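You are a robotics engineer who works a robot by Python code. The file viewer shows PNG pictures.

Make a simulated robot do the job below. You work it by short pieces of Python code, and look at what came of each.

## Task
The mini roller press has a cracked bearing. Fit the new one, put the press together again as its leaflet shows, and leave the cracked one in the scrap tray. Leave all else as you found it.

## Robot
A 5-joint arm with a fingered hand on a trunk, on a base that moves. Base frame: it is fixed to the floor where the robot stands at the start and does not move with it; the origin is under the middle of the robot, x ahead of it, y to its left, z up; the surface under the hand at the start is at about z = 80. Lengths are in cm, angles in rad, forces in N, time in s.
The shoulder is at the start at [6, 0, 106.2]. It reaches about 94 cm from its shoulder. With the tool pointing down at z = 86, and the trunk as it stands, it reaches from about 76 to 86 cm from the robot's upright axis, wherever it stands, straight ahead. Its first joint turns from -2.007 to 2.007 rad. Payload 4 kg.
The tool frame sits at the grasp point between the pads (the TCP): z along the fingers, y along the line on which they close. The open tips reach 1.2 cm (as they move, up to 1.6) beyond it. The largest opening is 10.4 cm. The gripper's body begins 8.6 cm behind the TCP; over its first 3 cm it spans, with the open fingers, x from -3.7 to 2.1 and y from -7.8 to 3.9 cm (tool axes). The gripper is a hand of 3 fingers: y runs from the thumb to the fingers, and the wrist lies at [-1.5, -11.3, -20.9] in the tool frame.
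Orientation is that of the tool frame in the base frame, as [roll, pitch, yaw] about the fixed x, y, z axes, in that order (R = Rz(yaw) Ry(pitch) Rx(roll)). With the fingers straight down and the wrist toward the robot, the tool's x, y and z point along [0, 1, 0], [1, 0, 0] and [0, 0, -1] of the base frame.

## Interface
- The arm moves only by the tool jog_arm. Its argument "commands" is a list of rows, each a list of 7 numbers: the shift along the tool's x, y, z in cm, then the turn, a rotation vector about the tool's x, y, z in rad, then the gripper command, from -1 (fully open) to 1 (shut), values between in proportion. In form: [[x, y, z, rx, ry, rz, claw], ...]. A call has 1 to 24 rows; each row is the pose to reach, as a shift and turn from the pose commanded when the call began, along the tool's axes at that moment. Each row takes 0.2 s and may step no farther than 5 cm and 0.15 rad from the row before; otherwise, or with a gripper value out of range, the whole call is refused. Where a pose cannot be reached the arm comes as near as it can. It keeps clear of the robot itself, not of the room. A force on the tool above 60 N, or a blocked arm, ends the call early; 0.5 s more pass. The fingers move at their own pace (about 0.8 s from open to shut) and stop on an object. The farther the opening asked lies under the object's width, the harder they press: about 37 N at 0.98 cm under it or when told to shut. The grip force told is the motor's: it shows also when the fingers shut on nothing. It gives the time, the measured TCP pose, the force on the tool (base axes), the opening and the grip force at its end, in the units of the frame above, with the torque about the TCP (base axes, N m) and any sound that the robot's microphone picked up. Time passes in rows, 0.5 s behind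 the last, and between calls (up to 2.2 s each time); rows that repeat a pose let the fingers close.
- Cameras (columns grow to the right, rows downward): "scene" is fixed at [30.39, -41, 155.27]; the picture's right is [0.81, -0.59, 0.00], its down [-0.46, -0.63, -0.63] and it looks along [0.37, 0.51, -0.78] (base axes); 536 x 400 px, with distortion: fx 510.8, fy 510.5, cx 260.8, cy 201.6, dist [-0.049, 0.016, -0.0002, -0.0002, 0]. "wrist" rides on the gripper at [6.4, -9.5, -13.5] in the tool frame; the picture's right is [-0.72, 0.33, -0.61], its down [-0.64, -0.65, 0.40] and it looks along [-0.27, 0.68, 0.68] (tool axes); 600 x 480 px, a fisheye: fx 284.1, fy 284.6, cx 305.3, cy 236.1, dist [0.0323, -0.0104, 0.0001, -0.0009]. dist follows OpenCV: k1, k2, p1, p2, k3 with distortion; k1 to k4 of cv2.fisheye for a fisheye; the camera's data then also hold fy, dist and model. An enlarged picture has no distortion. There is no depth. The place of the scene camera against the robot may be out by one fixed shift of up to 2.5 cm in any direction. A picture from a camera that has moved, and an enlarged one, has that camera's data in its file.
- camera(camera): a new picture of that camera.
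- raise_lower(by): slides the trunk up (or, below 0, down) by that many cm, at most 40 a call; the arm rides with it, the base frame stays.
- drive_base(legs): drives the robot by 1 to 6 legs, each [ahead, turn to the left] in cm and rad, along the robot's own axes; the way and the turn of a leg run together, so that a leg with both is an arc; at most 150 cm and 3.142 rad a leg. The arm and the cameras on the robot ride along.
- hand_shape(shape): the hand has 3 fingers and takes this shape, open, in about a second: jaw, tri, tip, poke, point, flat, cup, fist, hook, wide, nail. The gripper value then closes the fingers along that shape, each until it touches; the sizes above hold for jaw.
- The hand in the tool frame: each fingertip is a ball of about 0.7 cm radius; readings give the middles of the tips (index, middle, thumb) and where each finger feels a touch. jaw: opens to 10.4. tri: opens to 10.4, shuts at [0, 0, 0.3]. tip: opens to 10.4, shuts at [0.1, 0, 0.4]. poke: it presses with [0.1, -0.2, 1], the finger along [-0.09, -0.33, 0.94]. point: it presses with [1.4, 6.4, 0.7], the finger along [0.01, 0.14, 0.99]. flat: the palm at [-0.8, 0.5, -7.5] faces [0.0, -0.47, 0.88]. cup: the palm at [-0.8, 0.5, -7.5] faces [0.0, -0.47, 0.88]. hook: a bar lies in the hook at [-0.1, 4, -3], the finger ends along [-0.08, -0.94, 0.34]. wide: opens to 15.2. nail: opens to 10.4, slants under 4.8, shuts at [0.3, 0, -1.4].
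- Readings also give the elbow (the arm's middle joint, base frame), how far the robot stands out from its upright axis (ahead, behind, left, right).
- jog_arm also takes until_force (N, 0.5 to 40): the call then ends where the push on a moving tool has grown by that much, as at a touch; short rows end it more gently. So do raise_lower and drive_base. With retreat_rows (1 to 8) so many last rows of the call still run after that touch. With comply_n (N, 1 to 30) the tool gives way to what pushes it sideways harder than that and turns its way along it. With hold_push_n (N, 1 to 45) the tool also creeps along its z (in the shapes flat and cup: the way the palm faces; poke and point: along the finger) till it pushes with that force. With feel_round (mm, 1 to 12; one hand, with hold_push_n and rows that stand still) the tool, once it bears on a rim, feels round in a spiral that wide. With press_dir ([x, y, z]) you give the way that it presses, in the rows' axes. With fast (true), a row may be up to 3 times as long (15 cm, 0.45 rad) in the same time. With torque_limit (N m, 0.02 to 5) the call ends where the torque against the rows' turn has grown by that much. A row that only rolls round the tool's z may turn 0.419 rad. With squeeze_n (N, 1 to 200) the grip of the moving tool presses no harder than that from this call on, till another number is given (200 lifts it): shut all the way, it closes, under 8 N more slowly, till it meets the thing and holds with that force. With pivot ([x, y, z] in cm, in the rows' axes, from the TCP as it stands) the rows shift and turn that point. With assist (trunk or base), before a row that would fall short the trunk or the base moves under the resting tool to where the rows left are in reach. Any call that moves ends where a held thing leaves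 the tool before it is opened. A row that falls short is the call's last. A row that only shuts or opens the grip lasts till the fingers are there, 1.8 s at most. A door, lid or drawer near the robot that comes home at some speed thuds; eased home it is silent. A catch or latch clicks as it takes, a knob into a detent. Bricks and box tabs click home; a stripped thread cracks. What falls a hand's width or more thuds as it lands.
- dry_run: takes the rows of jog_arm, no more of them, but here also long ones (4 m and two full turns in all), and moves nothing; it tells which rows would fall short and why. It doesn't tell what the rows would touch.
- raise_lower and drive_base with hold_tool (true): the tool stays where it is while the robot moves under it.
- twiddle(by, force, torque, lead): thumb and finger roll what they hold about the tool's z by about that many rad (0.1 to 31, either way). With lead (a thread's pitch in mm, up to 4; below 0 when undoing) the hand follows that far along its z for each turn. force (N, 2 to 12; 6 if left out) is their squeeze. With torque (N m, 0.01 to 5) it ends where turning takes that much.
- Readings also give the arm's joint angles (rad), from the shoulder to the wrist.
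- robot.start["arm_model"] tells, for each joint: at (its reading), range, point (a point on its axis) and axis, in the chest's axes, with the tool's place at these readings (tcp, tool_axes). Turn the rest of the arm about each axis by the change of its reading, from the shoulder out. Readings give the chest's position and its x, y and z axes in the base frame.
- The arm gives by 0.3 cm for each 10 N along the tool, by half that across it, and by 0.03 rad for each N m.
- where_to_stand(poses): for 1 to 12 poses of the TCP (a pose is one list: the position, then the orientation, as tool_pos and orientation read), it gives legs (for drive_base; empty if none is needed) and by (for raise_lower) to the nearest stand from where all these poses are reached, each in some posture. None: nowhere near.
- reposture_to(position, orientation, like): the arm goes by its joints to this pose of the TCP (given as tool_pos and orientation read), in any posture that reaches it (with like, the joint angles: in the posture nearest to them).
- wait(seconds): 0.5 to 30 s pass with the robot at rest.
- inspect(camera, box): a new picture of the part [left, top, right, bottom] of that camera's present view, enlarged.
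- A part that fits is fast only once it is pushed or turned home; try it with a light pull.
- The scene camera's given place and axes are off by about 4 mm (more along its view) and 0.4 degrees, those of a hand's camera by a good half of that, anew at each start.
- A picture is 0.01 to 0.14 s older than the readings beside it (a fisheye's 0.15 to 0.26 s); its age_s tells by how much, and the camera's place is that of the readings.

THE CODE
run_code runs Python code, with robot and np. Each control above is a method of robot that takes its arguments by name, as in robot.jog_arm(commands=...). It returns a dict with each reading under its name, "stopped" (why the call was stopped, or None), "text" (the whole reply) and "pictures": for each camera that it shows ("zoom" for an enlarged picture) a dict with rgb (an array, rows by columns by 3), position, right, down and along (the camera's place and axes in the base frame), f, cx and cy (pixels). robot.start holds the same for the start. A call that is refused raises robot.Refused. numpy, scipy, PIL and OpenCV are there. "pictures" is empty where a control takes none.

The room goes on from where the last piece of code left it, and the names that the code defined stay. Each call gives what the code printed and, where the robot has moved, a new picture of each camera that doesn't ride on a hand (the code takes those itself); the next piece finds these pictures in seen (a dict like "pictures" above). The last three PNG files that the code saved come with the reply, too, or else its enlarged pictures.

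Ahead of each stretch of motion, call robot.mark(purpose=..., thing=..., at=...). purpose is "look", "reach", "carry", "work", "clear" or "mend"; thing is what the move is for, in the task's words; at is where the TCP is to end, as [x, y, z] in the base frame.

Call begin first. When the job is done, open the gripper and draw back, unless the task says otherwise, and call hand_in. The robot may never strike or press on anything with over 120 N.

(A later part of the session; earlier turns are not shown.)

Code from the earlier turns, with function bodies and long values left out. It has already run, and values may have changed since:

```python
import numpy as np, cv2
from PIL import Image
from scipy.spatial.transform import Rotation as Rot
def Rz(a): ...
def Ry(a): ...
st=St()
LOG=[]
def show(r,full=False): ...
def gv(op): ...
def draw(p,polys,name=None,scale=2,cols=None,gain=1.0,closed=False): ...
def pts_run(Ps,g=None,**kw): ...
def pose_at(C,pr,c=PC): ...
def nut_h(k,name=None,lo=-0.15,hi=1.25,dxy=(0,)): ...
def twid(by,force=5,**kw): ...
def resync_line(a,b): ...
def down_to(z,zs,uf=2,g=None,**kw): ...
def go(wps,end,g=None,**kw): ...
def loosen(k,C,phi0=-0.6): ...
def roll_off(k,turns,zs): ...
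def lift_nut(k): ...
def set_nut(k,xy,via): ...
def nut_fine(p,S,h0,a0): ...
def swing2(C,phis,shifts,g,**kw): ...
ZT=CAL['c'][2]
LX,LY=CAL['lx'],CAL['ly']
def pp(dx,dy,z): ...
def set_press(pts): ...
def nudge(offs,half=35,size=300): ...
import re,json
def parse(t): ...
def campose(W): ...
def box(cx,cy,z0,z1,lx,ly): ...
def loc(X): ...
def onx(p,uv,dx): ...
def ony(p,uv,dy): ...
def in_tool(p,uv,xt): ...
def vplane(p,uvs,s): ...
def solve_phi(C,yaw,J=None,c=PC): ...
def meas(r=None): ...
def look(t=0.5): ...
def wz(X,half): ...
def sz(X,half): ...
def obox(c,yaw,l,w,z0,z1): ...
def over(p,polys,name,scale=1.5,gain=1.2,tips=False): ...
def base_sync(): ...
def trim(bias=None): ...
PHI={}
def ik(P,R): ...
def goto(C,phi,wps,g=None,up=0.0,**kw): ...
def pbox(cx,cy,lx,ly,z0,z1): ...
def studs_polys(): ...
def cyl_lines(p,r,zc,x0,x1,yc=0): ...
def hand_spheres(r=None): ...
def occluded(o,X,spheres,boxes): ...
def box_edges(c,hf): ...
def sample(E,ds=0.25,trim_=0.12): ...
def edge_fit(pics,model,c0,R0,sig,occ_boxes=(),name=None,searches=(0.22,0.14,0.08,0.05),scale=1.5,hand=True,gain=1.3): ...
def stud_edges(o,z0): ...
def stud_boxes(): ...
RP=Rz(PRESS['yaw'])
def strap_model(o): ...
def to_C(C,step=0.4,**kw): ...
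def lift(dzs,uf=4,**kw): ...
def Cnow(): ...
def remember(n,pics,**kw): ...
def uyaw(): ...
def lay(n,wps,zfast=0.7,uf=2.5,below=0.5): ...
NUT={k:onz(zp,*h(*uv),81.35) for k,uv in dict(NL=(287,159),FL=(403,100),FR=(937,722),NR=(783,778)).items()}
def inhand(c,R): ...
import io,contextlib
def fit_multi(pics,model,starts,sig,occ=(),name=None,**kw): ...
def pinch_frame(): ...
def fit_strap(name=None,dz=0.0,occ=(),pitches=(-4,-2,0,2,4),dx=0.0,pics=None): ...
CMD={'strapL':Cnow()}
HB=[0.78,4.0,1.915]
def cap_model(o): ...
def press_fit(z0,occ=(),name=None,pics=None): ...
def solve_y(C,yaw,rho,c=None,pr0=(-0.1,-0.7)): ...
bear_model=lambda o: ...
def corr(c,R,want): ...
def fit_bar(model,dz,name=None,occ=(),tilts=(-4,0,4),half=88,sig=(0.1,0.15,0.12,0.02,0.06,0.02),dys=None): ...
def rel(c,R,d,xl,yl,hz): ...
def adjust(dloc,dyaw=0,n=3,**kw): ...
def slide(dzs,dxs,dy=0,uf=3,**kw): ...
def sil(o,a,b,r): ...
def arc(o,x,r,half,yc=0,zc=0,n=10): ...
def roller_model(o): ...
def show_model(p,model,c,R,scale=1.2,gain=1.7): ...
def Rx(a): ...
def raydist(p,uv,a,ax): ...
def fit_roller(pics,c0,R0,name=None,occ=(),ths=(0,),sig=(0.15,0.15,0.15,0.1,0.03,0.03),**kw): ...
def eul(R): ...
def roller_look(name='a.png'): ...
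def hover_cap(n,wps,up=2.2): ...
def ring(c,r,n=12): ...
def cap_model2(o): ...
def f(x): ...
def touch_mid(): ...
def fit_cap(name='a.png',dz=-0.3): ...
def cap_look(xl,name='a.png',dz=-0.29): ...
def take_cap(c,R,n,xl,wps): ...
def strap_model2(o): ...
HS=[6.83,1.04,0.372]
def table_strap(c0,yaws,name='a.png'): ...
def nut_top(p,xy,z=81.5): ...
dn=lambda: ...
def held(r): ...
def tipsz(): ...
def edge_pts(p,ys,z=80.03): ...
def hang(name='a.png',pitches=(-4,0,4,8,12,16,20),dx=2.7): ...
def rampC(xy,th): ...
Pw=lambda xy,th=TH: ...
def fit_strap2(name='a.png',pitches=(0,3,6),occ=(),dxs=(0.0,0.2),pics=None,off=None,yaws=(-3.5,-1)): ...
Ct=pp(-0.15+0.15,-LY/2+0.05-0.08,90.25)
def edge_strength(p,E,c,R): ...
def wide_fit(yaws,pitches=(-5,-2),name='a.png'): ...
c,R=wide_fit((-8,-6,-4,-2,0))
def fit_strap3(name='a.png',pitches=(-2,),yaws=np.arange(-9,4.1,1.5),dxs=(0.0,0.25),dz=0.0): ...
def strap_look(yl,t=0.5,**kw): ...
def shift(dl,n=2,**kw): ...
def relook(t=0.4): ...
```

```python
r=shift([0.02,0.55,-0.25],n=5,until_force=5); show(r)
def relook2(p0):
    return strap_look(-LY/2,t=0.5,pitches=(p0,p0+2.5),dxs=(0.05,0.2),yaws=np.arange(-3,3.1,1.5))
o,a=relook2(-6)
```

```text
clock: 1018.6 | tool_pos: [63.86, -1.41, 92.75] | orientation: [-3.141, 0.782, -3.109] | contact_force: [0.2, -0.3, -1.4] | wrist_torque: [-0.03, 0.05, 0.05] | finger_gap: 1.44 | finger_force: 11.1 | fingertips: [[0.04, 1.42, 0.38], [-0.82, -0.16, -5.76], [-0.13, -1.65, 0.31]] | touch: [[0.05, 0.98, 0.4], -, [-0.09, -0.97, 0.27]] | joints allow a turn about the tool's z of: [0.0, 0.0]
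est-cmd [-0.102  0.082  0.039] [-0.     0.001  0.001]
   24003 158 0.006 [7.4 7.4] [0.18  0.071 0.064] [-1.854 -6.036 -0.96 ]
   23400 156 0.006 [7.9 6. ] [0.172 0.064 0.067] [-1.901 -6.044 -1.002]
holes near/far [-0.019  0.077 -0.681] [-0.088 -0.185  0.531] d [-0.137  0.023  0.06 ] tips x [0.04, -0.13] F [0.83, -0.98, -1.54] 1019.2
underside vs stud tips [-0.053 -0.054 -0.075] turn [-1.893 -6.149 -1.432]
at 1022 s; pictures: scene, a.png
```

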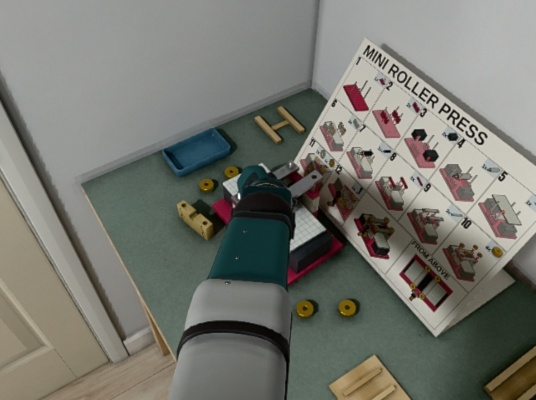

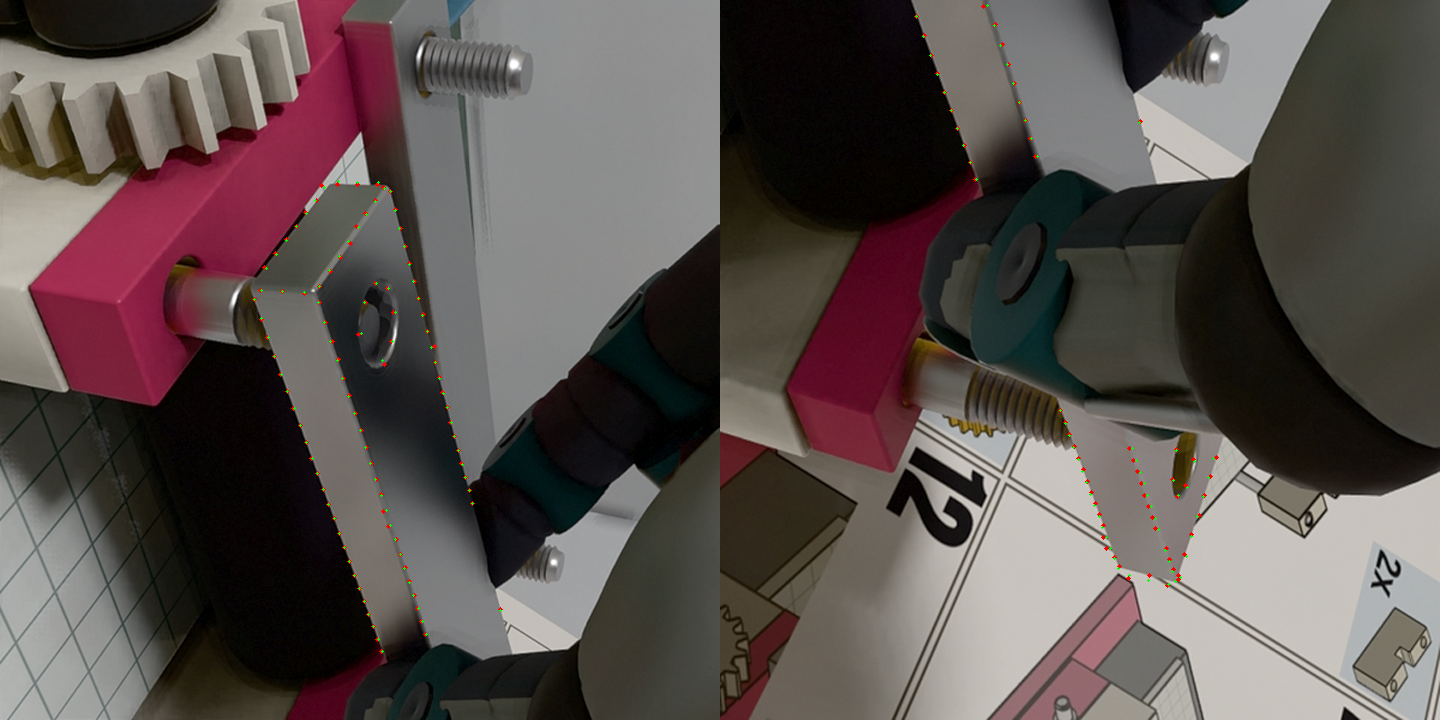

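```python
r=shift([0.08,0.11,-0.38],n=3,until_force=5)
o,a=relook2(-6)
hf=st.holes[1]
if st.fitn>130 and abs(hf[1]-0.02)<0.25:
    r=shift([np.clip(-hf[0],-0.06,0.06),(0.02-hf[1])/2,0],n=1)
    r=shift([0,0,-max(hf[2],0)-0.35],n=4,until_force=4.5)
    o,a=relook2(-5)
```

```text
est-cmd [-0.083  0.162 -0.046] [-0.001  0.001  0.003]
   20281 148 0.007 [9.4 3.6] [ 0.158  0.063 -0.024] [ 0.579 -1.174 -0.105]
   7894 127 0.022 [1.7 0.2] [0.186 0.057 0.045] [ 0.767 -2.109 -0.172]
holes near/far [-0.05   0.085 -0.736] [-0.052  0.061 -0.516] d [-0.124  0.092  0.06 ] tips x [0.14, 0.1] F [1.17, -1.85, -1.8] 1025.9
underside vs stud tips [-0.051  0.073 -0.626] turn [ 0.609 -1.118 -0.113]
est-cmd [0.024 0.131 0.102] [ 0.    -0.     0.002]
   21024 145 0.005 [11.2  3.3] [ 0.117  0.063 -0.025] [ 0.557 -2.316 -0.377]
   21024 145 0.005 [11.5  3.2] [ 0.12   0.067 -0.027] [ 0.58  -2.305 -0.34 ]
holes near/far [-0.005  0.126 -1.061] [-0.015  0.004 -0.603] d [-0.025  0.054  0.06 ] tips x [0.14, 0.1] F [-0.17, -0.37, -1.11] 1031.2
underside vs stud tips [-0.01   0.065 -0.832] turn [ 0.606 -2.33  -0.607]
at 1034 s; pictures: scene, a.png
```

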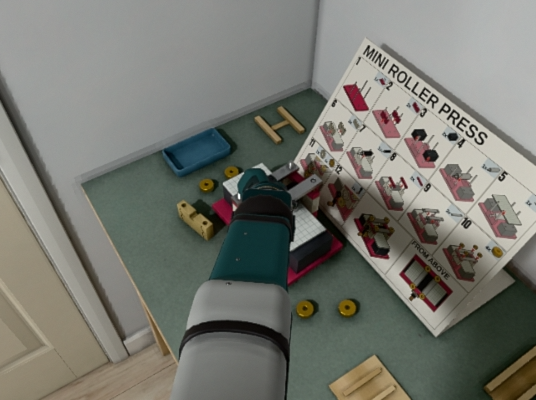

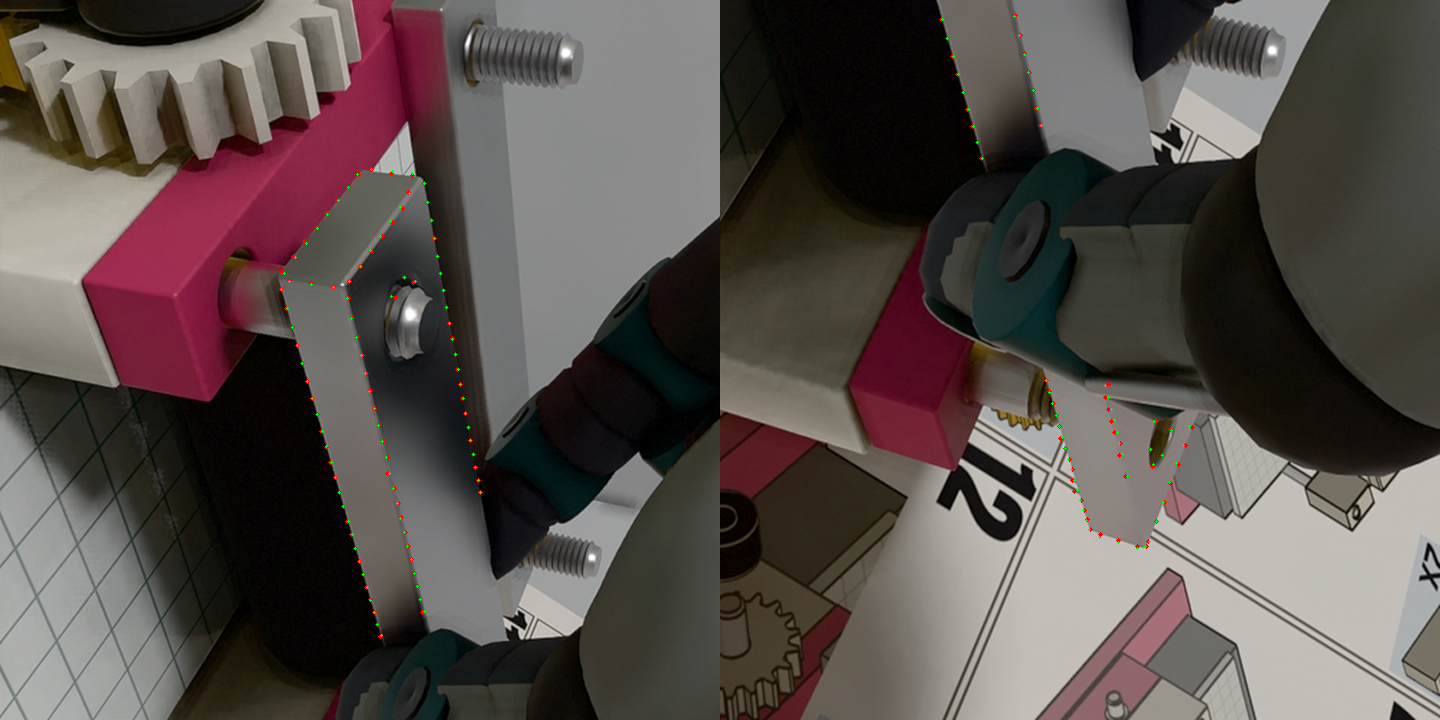

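```python
dzs=[0.15,0.35,0.55,0.75,0.95,1.15,1.3,1.45,1.58,1.7]
r=slide(dzs,[0.0]*len(dzs),dy=-0.05,uf=6.5)
o,a=relook2(-2); show(st.last)
```

```text
clock: 1039.0 | tool_pos: [64.12, -1.28, 90.88] | orientation: [3.139, 0.787, -3.111] | contact_force: [1.5, -1.1, 2.6] | wrist_torque: [-0.01, -0.02, 0.04] | finger_gap: 1.34 | finger_force: 11.0 | fingertips: [[0.08, 1.49, 0.38], [-0.82, -0.16, -5.76], [0.01, -1.5, 0.25]] | touch: [[0.12, 1.06, 0.46], -, [-0.07, -1.04, 0.28]] | joints allow a turn about the tool's z of: [0.0, 0.0] | stopped in row 10: the force on the tool changed by as much as was asked; the commanded pose now lies on the row's line, as far along as the tool got
went down 1.1042116653462983
est-cmd [-0.022  0.135  0.116] [ 0.004 -0.004  0.002]
   8486 109 0.015 [6.8 8. ] [-0.564  0.134  0.07 ] [-1.862  2.572 -2.469]
   6429 117 0.01 [0.6 0.1] [0.082 0.063 0.065] [-0.785  2.37  -3.742]
holes near/far [-0.832  0.288 -1.528] [-0.86  -0.278 -2.081] d [-0.058  0.118  0.06 ] tips x [0.08, 0.01] F [0.47, -1.22, 2.48] 1039.6
underside vs stud tips [-0.846  0.005 -1.805] turn [-0.895  2.837 -2.855]
clock: 1039.6 | tool_pos: [64.13, -1.28, 90.89] | orientation: [3.139, 0.787, -3.111] | contact_force: [0.2, -1.2, 2.3] | mean force: [0.47, -1.22, 2.48] | wrist_torque: [0.01, -0.02, 0.05] | finger_gap: 1.33 | finger_force: 10.8 | fingertips: [[0.08, 1.49, 0.38], [-0.82, -0.16, -5.76], [0.01, -1.5, 0.25]] | touch: [[0.1, 0.96, 0.39], -, [-0.03, -0.97, 0.31]]
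at 1042 s; pictures: scene, a.png
```

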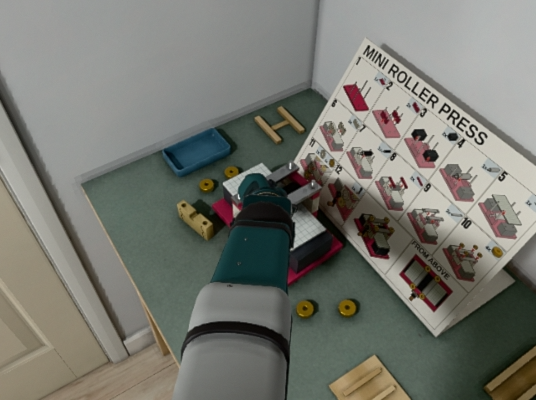

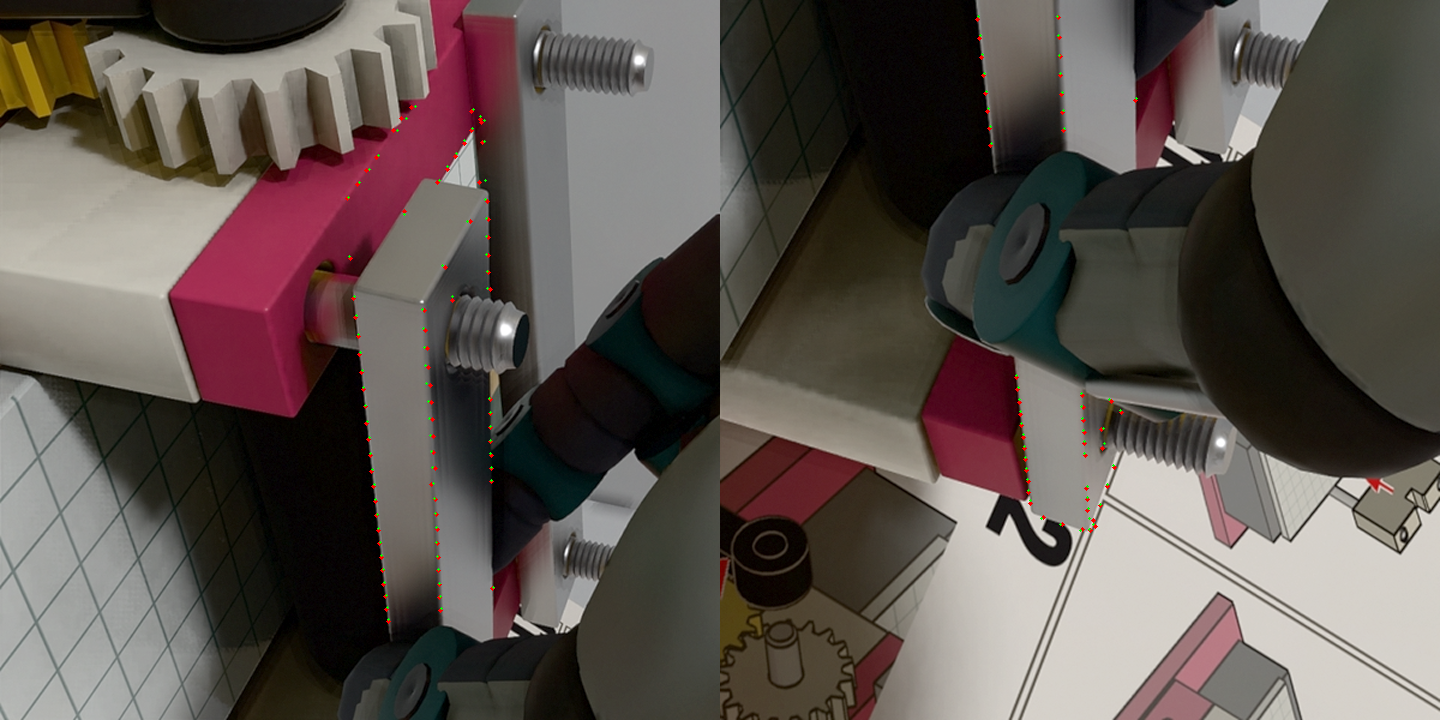

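```python
P=st.P.copy()
r=pts_run([P+RP@np.array(v) for v in ([0.02,-0.06,0],[0.04,-0.12,0],[0.09,-0.14,0],[0.12,-0.1,0],[0.06,-0.08,0],[0.04,-0.08,0],[0.04,-0.08,0])],hold_push_n=3,press_dir=dn())
print(P-st.P)
W=look(); show(st.last); p=wz(pp(-LX/2,-LY/2,90.6),60); p2=wz(pp(LX/2,-LY/2,90.6),35)
Image.fromarray(np.hstack([draw(p,[],None,1.2,None,1.5),draw(p2,[],None,1.2,None,1.5)])).save('a.png')
```

```text
clock: 1046.2 | tool_pos: [64.08, -1.45, 91.01] | orientation: [3.141, 0.787, -3.109] | contact_force: [-0.1, 0.2, 1.0] | wrist_torque: [-0.04, 0.03, 0.09] | finger_gap: 1.4 | finger_force: 11.5 | fingertips: [[-0.05, 1.56, 0.33], [-0.82, -0.16, -5.76], [0.06, -1.37, 0.35]] | touch: [[0.04, 1.07, 0.44], -, [0.11, -0.83, 0.3]] | joints allow a turn about the tool's z of: [0.0, 0.0]
[ 0.068 -0.016 -0.171]
est-cmd [0.045 0.017 0.039] [ 0.002 -0.004  0.001]
clock: 1046.9 | tool_pos: [64.08, -1.45, 91.01] | orientation: [3.141, 0.787, -3.109] | contact_force: [-0.3, 1.1, 1.3] | mean force: [-0.25, 0.28, 1.39] | wrist_torque: [-0.03, 0.0, 0.07] | finger_gap: 1.4 | finger_force: 10.7 | fingertips: [[-0.05, 1.56, 0.33], [-0.82, -0.16, -5.76], [0.06, -1.37, 0.35]] | touch: [[0.02, 1.1, 0.39], -, [0.12, -0.92, 0.28]]
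at 1047 s; pictures: scene, a.png
```

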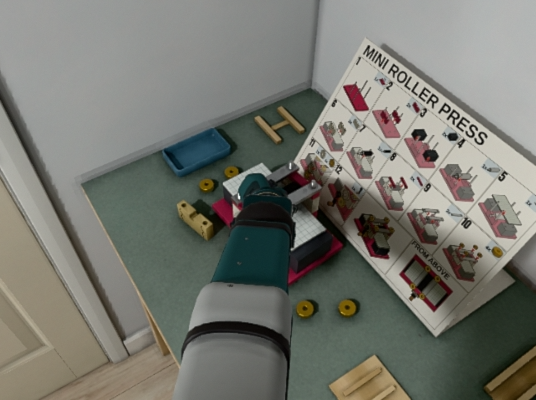

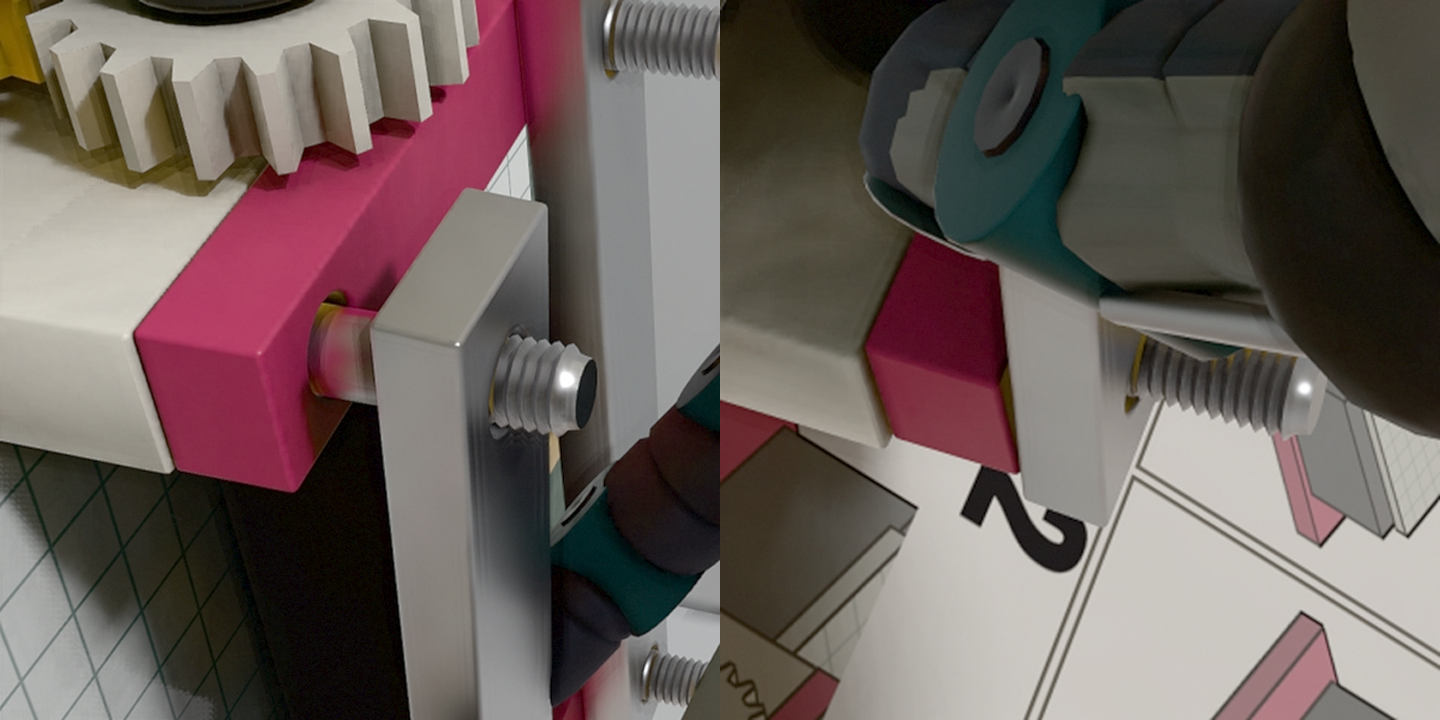

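```python
o,a=strap_look(-LY/2,t=0,pitches=(4,5),dxs=(0.1,0.25),yaws=np.arange(-2,2.1,1.0))
p=wz(pp(-LX/2,-LY/2,91.2),24); over(p,[],'b.png',1.4,1.4);
```

```text
est-cmd [0.045 0.017 0.036] [ 0.002 -0.004  0.001]
   18846 140 0.006 [2.3 7.9] [0.036 0.08  0.062] [-0.691  4.199  0.054]
   18846 140 0.006 [3.5 6.6] [0.033 0.08  0.062] [-0.701  4.22   0.089]
holes near/far [-0.109 -0.113 -1.342] [-0.138 -0.212 -2.145] d [-0.069  0.141  0.06 ] tips x [-0.05, 0.06] F [-0.25, 0.28, 1.39] 1046.9
underside vs stud tips [-0.124 -0.162 -1.744] turn [-0.625  4.091 -0.48 ]
at 1053 s; pictures: a.png, b.png
```

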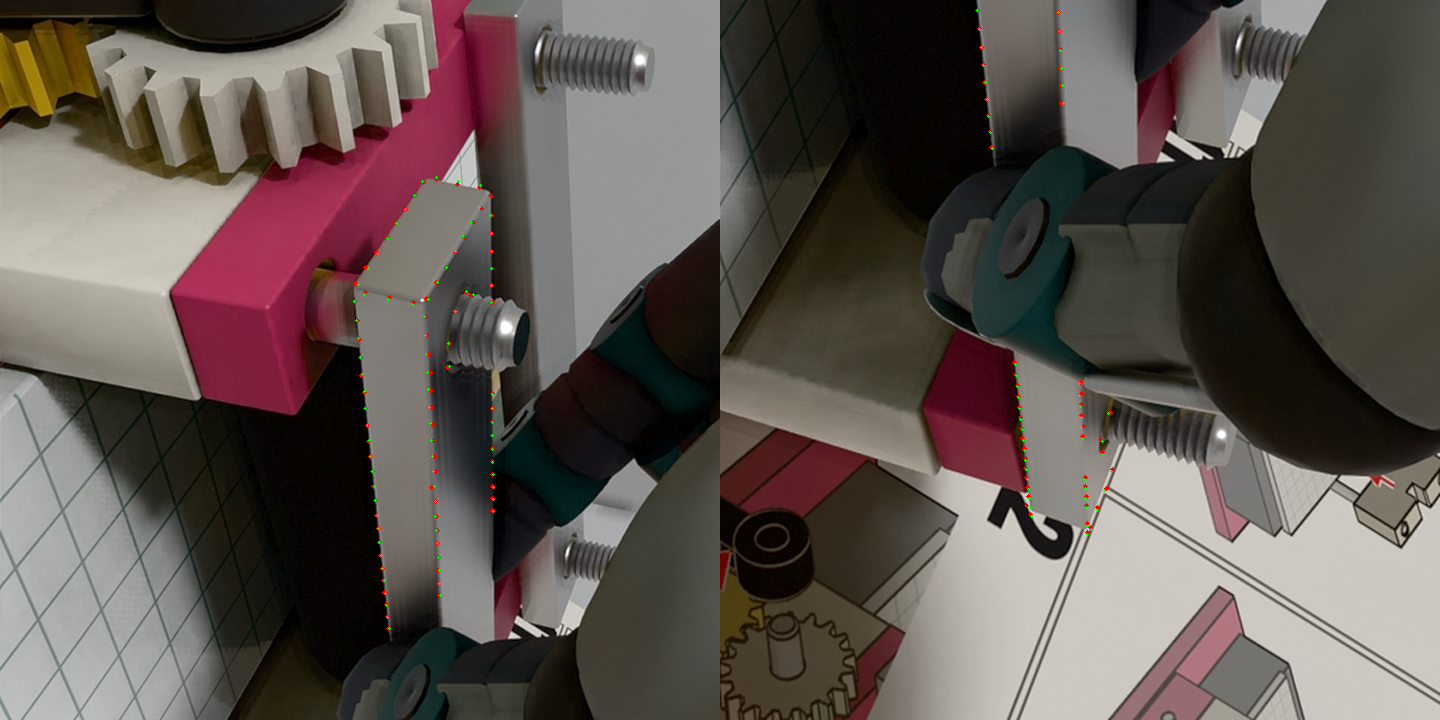

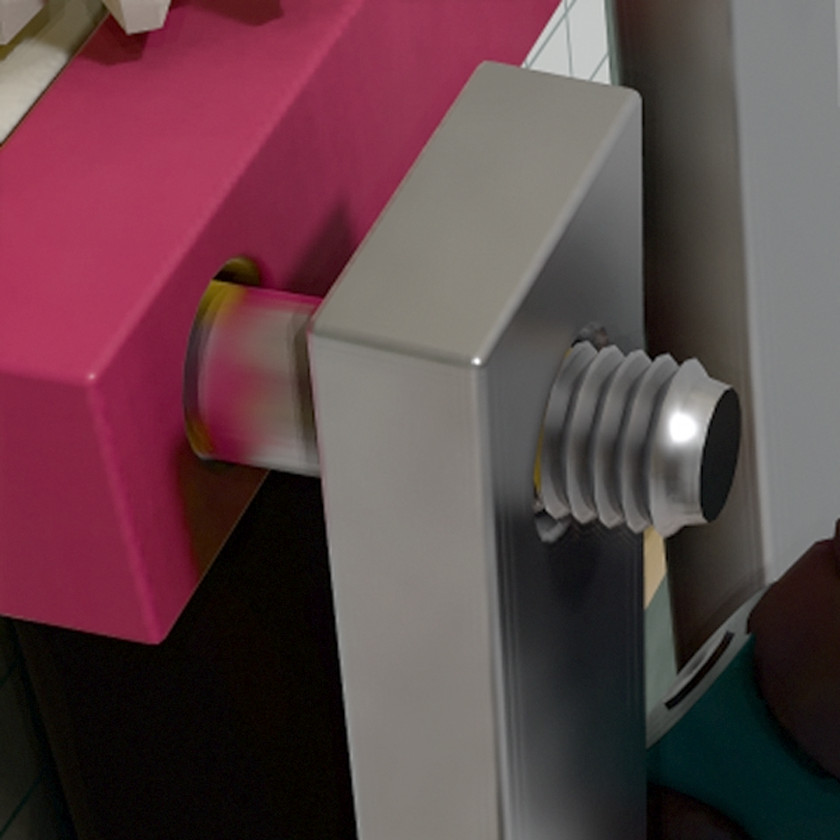

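```python
r=adjust([-0.08,0.0,-0.2],1.5,n=4)
W=look(); show(st.last); p=wz(pp(-LX/2,-LY/2,90.6),60); p2=wz(pp(LX/2,-LY/2,90.6),35)
Image.fromarray(np.hstack([draw(p,[],None,1.2,None,1.5),draw(p2,[],None,1.2,None,1.5)])).save('a.png')
```

```text
clock: 1056.1 | tool_pos: [64.0, -1.44, 90.73] | orientation: [-3.141, 0.834, -3.085] | contact_force: [0.4, -0.3, -2.4] | wrist_torque: [0.0, 0.01, 0.04] | finger_gap: 1.6 | finger_force: 11.2 | fingertips: [[-0.05, 1.56, 0.33], [-0.82, -0.16, -5.76], [0.02, -1.56, 0.29]] | touch: [[-0.07, 1.09, 0.34], -, [-0.04, -0.82, 0.35]] | joints allow a turn about the tool's z of: [0.0, 0.0]
est-cmd [ 0.078 -0.02  -0.101] [ 0.001 -0.001 -0.002]
clock: 1056.7 | tool_pos: [64.0, -1.43, 90.74] | orientation: [-3.141, 0.834, -3.085] | contact_force: [0.6, 0.7, -1.9] | mean force: [0.49, 0.49, -1.55] | wrist_torque: [0.0, -0.02, 0.02] | finger_gap: 1.6 | finger_force: 11.0 | fingertips: [[-0.05, 1.56, 0.33], [-0.82, -0.16, -5.76], [0.02, -1.56, 0.29]] | touch: [[0.08, 1.15, 0.36], -, [-0.02, -0.92, 0.3]]
at 1057 s; pictures: scene, a.png
```

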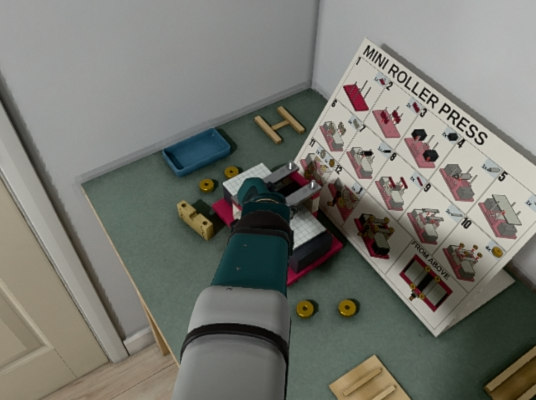

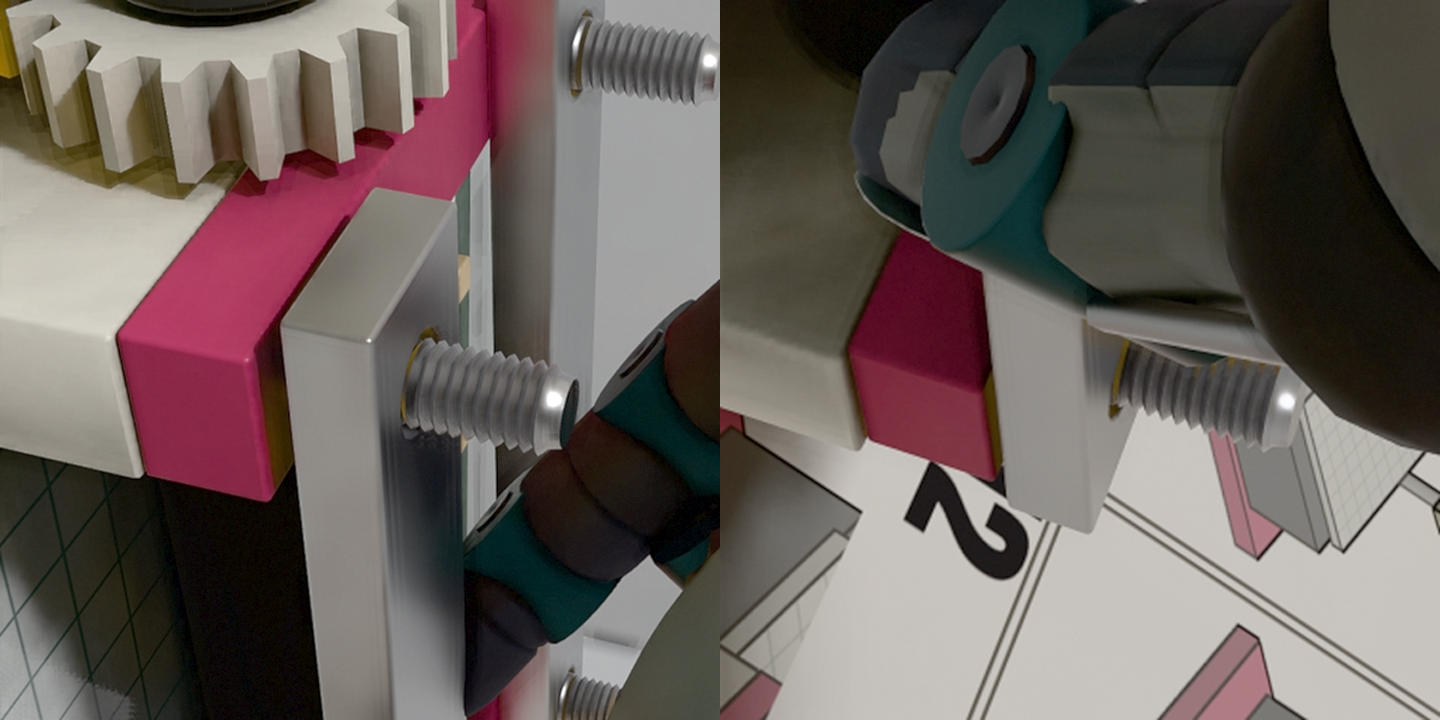

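```python
r=down_to(st.P[2]-0.36,st.P[2],uf=3.5)
robot.mark(purpose='clear',thing='steel strap',at=list(st.P+[0,0,6]))
P=st.P.copy()
r=pts_run([P+[0,0,0.15],P+[0,-0.05,0.35]],g=gv(2.7))
if r['finger_force']<1:
    r=pts_run([P+[0.05,-0.05,dz] for dz in (0.9,1.9,3.2,4.6)],quiet=True)
    W=look(); p=wz(pp(-LX/2,0,90.6),70); p2=wz(pp(LX/2,-1,90.6),45)
    with contextlib.redirect_stdout(io.StringIO()): d,_=press_fit(90.8)
    L=[l+d for yl in (-LY/2,LY/2) for l in pbox(0,yl,2*HS[0],2*HS[1],89.92,90.66)]; print(d)
    Image.fromarray(np.hstack([over(p,L,None,1.3,1.5),over(p2,L,None,1.3,1.5)])).save('a.png')
```

```text
clock: 1060.3 | tool_pos: [64.06, -1.41, 90.46] | orientation: [-3.141, 0.836, -3.085] | contact_force: [-1.5, 1.6, 0.9] | wrist_torque: [0.03, 0.04, 0.01] | finger_gap: 1.64 | finger_force: 11.1 | fingertips: [[-0.05, 1.56, 0.33], [-0.82, -0.16, -5.76], [0.02, -1.56, 0.29]] | touch: [[-0.1, 1.15, 0.32], -, [0.03, -0.87, 0.29]] | joints allow a turn about the tool's z of: [0.0, 0.0]
clock: 1061.4 | tool_pos: [64.11, -1.6, 90.59] | orientation: [3.137, 0.831, -3.092] | contact_force: [0.7, 0.2, 0.3] | wrist_torque: [-0.01, 0.0, -0.04] | finger_gap: 2.42 | finger_force: 0.0 | fingertips: [[0.04, 1.99, 0.4], [-0.76, -0.15, -5.73], [0.0, -2.08, 0.26]] | joints allow a turn about the tool's z of: [0.0, 0.0]
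est-cmd [ 0.103  0.017 -0.068] [ 0.002 -0.    -0.002]
[-0.115  0.104  0.114]
at 1063 s; pictures: scene, a.png
```

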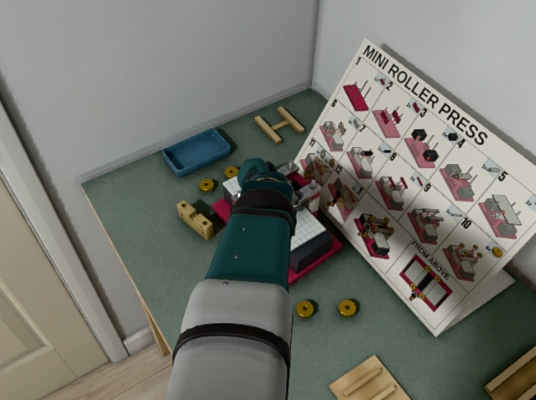

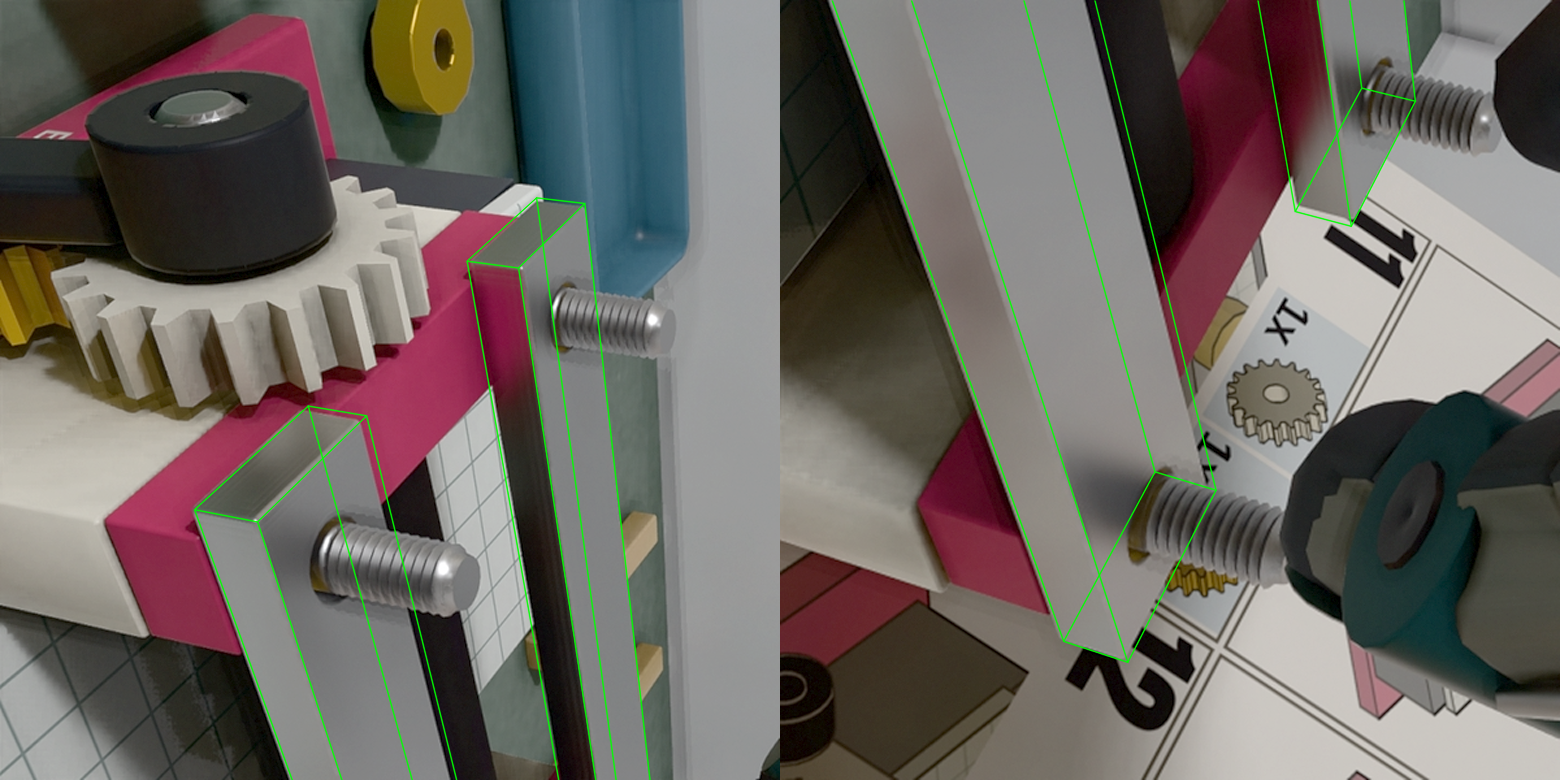

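```python
prev=None
for i,t in enumerate(LOG):
    m=re.search(r'robot x, y, heading: (\[.*?\])',t)
    if m and (prev is None or np.abs(np.array(eval(m.group(1)))-prev).max()>0.5):
        prev=np.array(eval(m.group(1))); print(i,[l for l in t.split('\n') if l.startswith(('clock','tool_pos','joint angles','robot x','stands out','chest pos','stopped'))])
p=sz([63,26.7,81],50); over(p,obox([63,26.7],np.radians(-4),11,6.8,80.2,82.35),'a.png',1.6,1.3);
```

```text
0 ['clock: 0.9', 'tool_pos: [68.42, 1.66, 101.9]', 'joint angles: [-0.002, 0.433, 0.0, 1.604, 0.0, 0.459, 0.002]', 'robot x, y, heading: [-0.13, 0.11, 0.005]', 'stands out: [75.0, 28.6, 32.6, 32.6]', 'chest position: [-0.04, 0.04, 106.19]']
93 ['clock: 561.2', 'tool_pos: [5.03, -47.45, 100.06]', 'joint angles: [-0.138, -0.127, 0.0, 2.421, 0.0, 0.098, -0.62]', 'robot x, y, heading: [-0.24, 0.06, -1.57]', 'stands out: [52.3, 28.6, 32.6, 32.6]', 'chest position: [0.12, -0.02, 106.22]']
94 ['clock: 565.3', 'tool_pos: [4.57, -110.05, 99.84]', 'joint angles: [-0.138, -0.127, 0.0, 2.419, 0.0, 0.098, -0.62]', 'robot x, y, heading: [-0.04, -62.5, -1.576]', 'stands out: [52.2, 28.6, 32.6, 32.6]', 'chest position: [-0.13, -62.4, 106.08]']
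95 ['clock: 570.9', 'tool_pos: [48.2, -40.34, 99.88]', 'joint angles: [-0.138, -0.127, 0.0, 2.421, 0.0, 0.099, -0.62]', 'robot x, y, heading: [5.46, -60.94, 0.34]', 'stands out: [52.2, 28.6, 32.6, 32.6]', 'chest position: [5.04, -60.69, 106.16]']
at 1063 s; pictures: a.png
```

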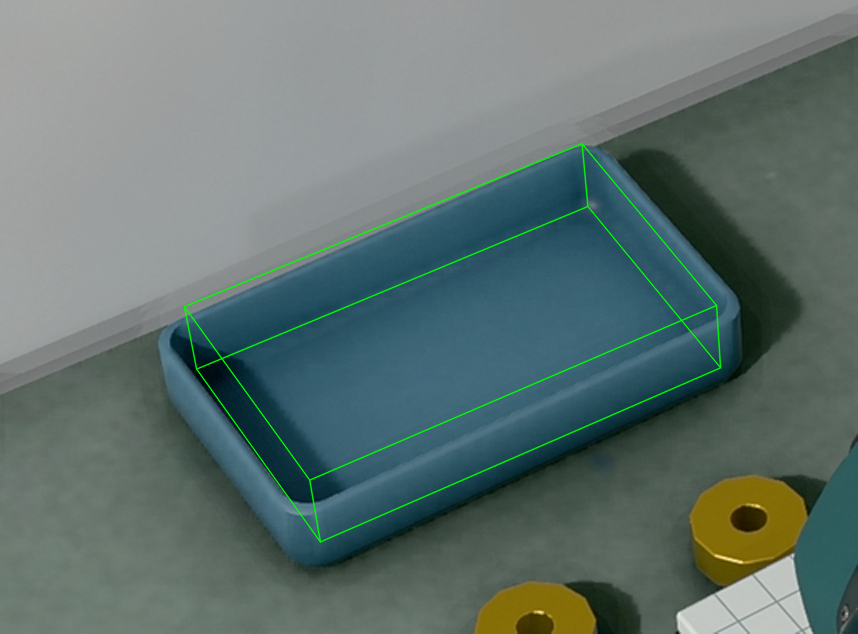

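```python
print(CMD); print(PHI); print(HB)
S=robot.camera(camera='scene')['pictures']['scene']
from PIL import Image
Image.fromarray(S['rgb']).resize((1072,800)).save('s.png')
print(st.last['text'])
```

```text
{'strapL': array([ 61.036, -17.68 ,  81.88 ]), 'capN': array([49.5  , 12.5  , 80.894]), 'capF': array([44.   , 13.5  , 80.755]), 'roller': array([64.328,  1.728, 88.318]), 'roller_park': array([ 40.834, -21.931,  81.957]), 'bear': array([58.667,  1.432, 88.22 ]), 'old': array([53.7  , 13.5  , 83.394])}
{'strapL': 0.7128369717922338, 'strapR': 0.7581868667841963, 'capF': 0.7811763552096789, 'capN': 0.6843734133621127, 'roller': 0.720160363977627, 'bear': 0.6843734133621127, 'roller2': 0.720160363977627}
[0.78, 4.0, 1.915]
clock: 1063.2
tool_pos: [64.11, -1.52, 94.98]
orientation: [3.141, 0.832, -3.087]
contact_force: [-0.3, 0.1, 0.1]
mean force: [-0.09, 0.37, 0.32]
wrist_torque: [0.01, 0.01, 0.01]
finger_gap: 2.55
finger_force: 0.1
shape: tip
fingertips: [[0.06, 2.11, 0.32], [-0.95, -0.43, -4.77], [0.0, -2.08, 0.26]]
joint angles: [-0.513, 0.848, 0.0, 1.286, 0.0, 0.003, -1.068]
elbow: [29.06, -37.69, 125.88]
trunk travel left (down, up): [-57.5, 41.5]
robot x, y, heading: [5.46, -60.94, 0.34]
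stands out: [77.3, 28.6, 42.2, 32.6]
chest position: [5.13, -60.77, 106.23]
chest axes: [[0.9436, 0.3311, 0.0], [-0.3311, 0.9436, -0.0002], [0.0, 0.0002, 1.0]]
at 1063 s; pictures: s.png
```

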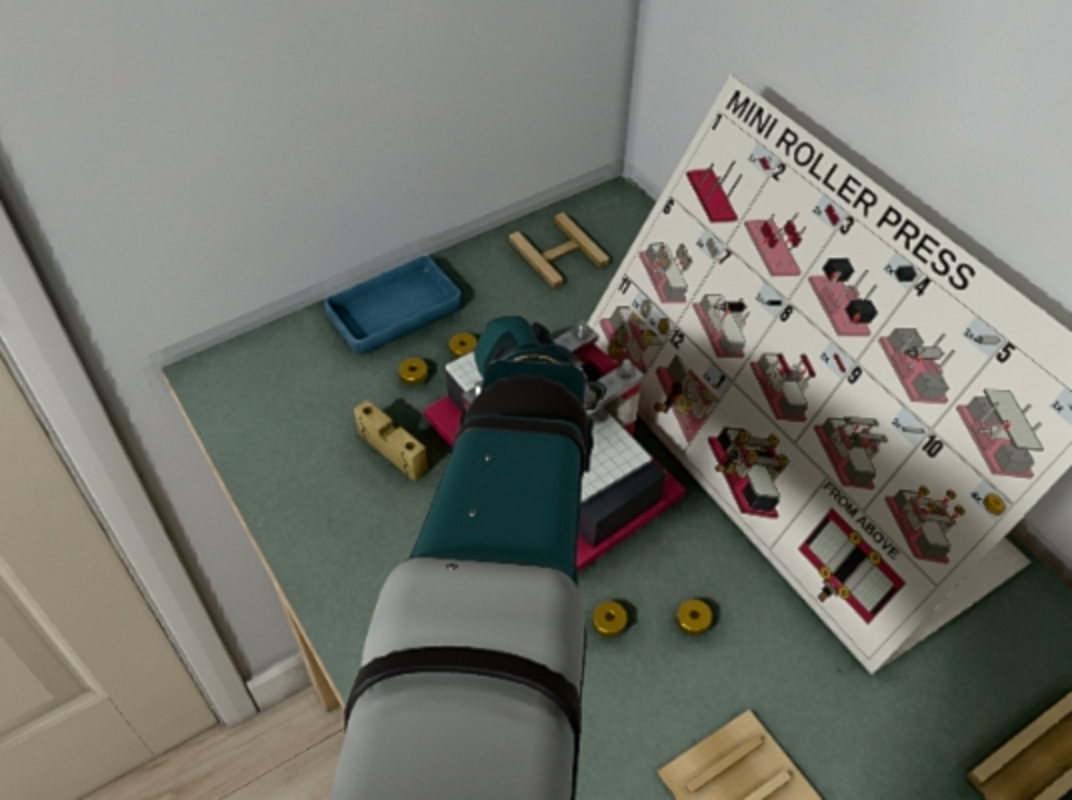

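```python
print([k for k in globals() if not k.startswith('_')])
p=sz([53.7,13.5,82],45)
c0=np.array([53.7,13.5,80.05+HB[2]]); R0=Rz(np.radians(99.8-90))
c,R=fit_multi([p],bear_model,[(c0,R0)],(0.3,0.3,0.02,0.003,0.003,0.06),(),name='b',scale=1.5,searches=(0.3,0.2,0.12,0.07))
print(c,np.degrees(Rot.from_matrix(R).as_rotvec()))
NUT={}
for k,xy in dict(FR=(63.8,-18.5),NR=(57.2,-16.5),NL=(59.5,17.4),FL=(65.4,17.4)).items():
    q=sz([*xy,81.5],25); NUT[k]=nut_top(q,xy); print(k,NUT[k])
import glob,os
print(sorted(glob.glob('*.png'),key=os.path.getmtime)[-3:])
```

```text
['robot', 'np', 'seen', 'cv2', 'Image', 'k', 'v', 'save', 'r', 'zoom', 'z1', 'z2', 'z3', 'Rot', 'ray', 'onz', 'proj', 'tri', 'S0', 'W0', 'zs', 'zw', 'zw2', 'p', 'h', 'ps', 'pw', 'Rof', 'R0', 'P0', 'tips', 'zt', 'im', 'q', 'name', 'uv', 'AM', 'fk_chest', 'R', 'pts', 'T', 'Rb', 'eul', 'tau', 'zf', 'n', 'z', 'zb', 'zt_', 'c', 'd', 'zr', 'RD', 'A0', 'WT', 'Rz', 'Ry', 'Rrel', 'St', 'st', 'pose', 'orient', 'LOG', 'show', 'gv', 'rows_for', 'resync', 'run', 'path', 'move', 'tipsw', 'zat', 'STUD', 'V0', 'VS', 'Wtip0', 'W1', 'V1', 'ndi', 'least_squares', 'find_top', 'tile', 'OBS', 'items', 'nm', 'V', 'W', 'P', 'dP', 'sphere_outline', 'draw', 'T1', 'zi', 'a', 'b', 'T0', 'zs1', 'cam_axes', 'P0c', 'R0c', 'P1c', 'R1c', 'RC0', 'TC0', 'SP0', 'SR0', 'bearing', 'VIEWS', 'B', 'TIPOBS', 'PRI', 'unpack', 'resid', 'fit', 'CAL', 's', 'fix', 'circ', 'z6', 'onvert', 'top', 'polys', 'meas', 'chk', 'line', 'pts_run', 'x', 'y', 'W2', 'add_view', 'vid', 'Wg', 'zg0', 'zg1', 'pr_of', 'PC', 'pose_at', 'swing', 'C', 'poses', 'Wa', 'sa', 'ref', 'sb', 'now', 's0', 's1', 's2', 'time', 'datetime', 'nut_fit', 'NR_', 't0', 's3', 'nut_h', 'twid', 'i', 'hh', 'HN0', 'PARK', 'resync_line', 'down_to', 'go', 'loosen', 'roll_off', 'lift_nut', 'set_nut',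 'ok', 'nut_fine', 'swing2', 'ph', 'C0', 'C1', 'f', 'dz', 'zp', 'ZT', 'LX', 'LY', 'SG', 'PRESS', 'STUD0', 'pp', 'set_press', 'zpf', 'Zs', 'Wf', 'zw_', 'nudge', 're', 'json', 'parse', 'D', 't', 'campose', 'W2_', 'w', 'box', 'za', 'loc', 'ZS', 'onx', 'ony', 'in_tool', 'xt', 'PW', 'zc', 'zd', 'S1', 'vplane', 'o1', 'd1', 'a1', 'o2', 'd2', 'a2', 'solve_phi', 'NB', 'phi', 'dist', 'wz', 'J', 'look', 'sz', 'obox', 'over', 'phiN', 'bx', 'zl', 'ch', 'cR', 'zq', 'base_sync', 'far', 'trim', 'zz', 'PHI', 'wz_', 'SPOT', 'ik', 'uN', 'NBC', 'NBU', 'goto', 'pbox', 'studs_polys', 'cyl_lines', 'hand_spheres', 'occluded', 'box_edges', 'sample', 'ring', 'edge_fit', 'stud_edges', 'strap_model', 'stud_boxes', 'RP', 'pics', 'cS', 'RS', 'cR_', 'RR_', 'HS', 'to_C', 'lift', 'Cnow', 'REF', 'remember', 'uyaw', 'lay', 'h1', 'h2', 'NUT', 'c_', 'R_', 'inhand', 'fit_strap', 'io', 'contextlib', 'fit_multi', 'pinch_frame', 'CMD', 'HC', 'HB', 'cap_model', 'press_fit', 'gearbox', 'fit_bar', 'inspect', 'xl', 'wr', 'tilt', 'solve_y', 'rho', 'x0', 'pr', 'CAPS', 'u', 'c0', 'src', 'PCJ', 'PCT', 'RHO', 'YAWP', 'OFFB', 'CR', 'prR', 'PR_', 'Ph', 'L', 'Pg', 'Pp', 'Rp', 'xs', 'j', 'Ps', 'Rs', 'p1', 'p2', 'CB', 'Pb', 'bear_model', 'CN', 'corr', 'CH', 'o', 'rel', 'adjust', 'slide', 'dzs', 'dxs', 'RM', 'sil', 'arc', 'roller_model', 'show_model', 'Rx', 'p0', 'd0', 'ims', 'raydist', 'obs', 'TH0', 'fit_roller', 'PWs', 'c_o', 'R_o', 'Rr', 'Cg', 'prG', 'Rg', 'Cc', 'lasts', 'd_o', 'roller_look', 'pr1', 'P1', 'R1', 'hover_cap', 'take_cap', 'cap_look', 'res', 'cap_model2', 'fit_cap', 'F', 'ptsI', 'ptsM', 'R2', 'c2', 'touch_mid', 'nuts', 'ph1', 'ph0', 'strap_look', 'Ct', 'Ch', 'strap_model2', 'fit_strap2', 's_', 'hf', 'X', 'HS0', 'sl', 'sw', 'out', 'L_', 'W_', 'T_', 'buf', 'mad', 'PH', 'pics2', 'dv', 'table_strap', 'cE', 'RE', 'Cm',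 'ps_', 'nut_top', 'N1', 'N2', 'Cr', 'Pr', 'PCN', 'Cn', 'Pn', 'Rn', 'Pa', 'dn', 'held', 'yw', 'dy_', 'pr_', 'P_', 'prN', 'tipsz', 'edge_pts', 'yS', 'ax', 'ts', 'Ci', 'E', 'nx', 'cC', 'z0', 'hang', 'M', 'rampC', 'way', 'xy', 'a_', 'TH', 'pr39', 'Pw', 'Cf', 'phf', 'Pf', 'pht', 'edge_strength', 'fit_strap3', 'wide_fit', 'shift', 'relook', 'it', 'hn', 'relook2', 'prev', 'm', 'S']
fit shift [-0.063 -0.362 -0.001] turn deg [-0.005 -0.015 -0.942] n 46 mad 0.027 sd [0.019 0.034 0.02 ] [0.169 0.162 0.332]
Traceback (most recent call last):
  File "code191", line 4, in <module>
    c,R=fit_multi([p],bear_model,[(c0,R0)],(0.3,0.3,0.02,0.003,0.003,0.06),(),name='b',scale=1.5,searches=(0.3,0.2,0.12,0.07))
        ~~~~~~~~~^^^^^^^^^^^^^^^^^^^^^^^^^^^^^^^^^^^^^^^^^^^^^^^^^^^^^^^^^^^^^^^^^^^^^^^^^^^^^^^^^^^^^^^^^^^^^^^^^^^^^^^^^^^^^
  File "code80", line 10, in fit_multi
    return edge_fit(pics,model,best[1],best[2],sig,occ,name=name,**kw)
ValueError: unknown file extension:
at 1063 s; pictures: 1158_zoom.png
```

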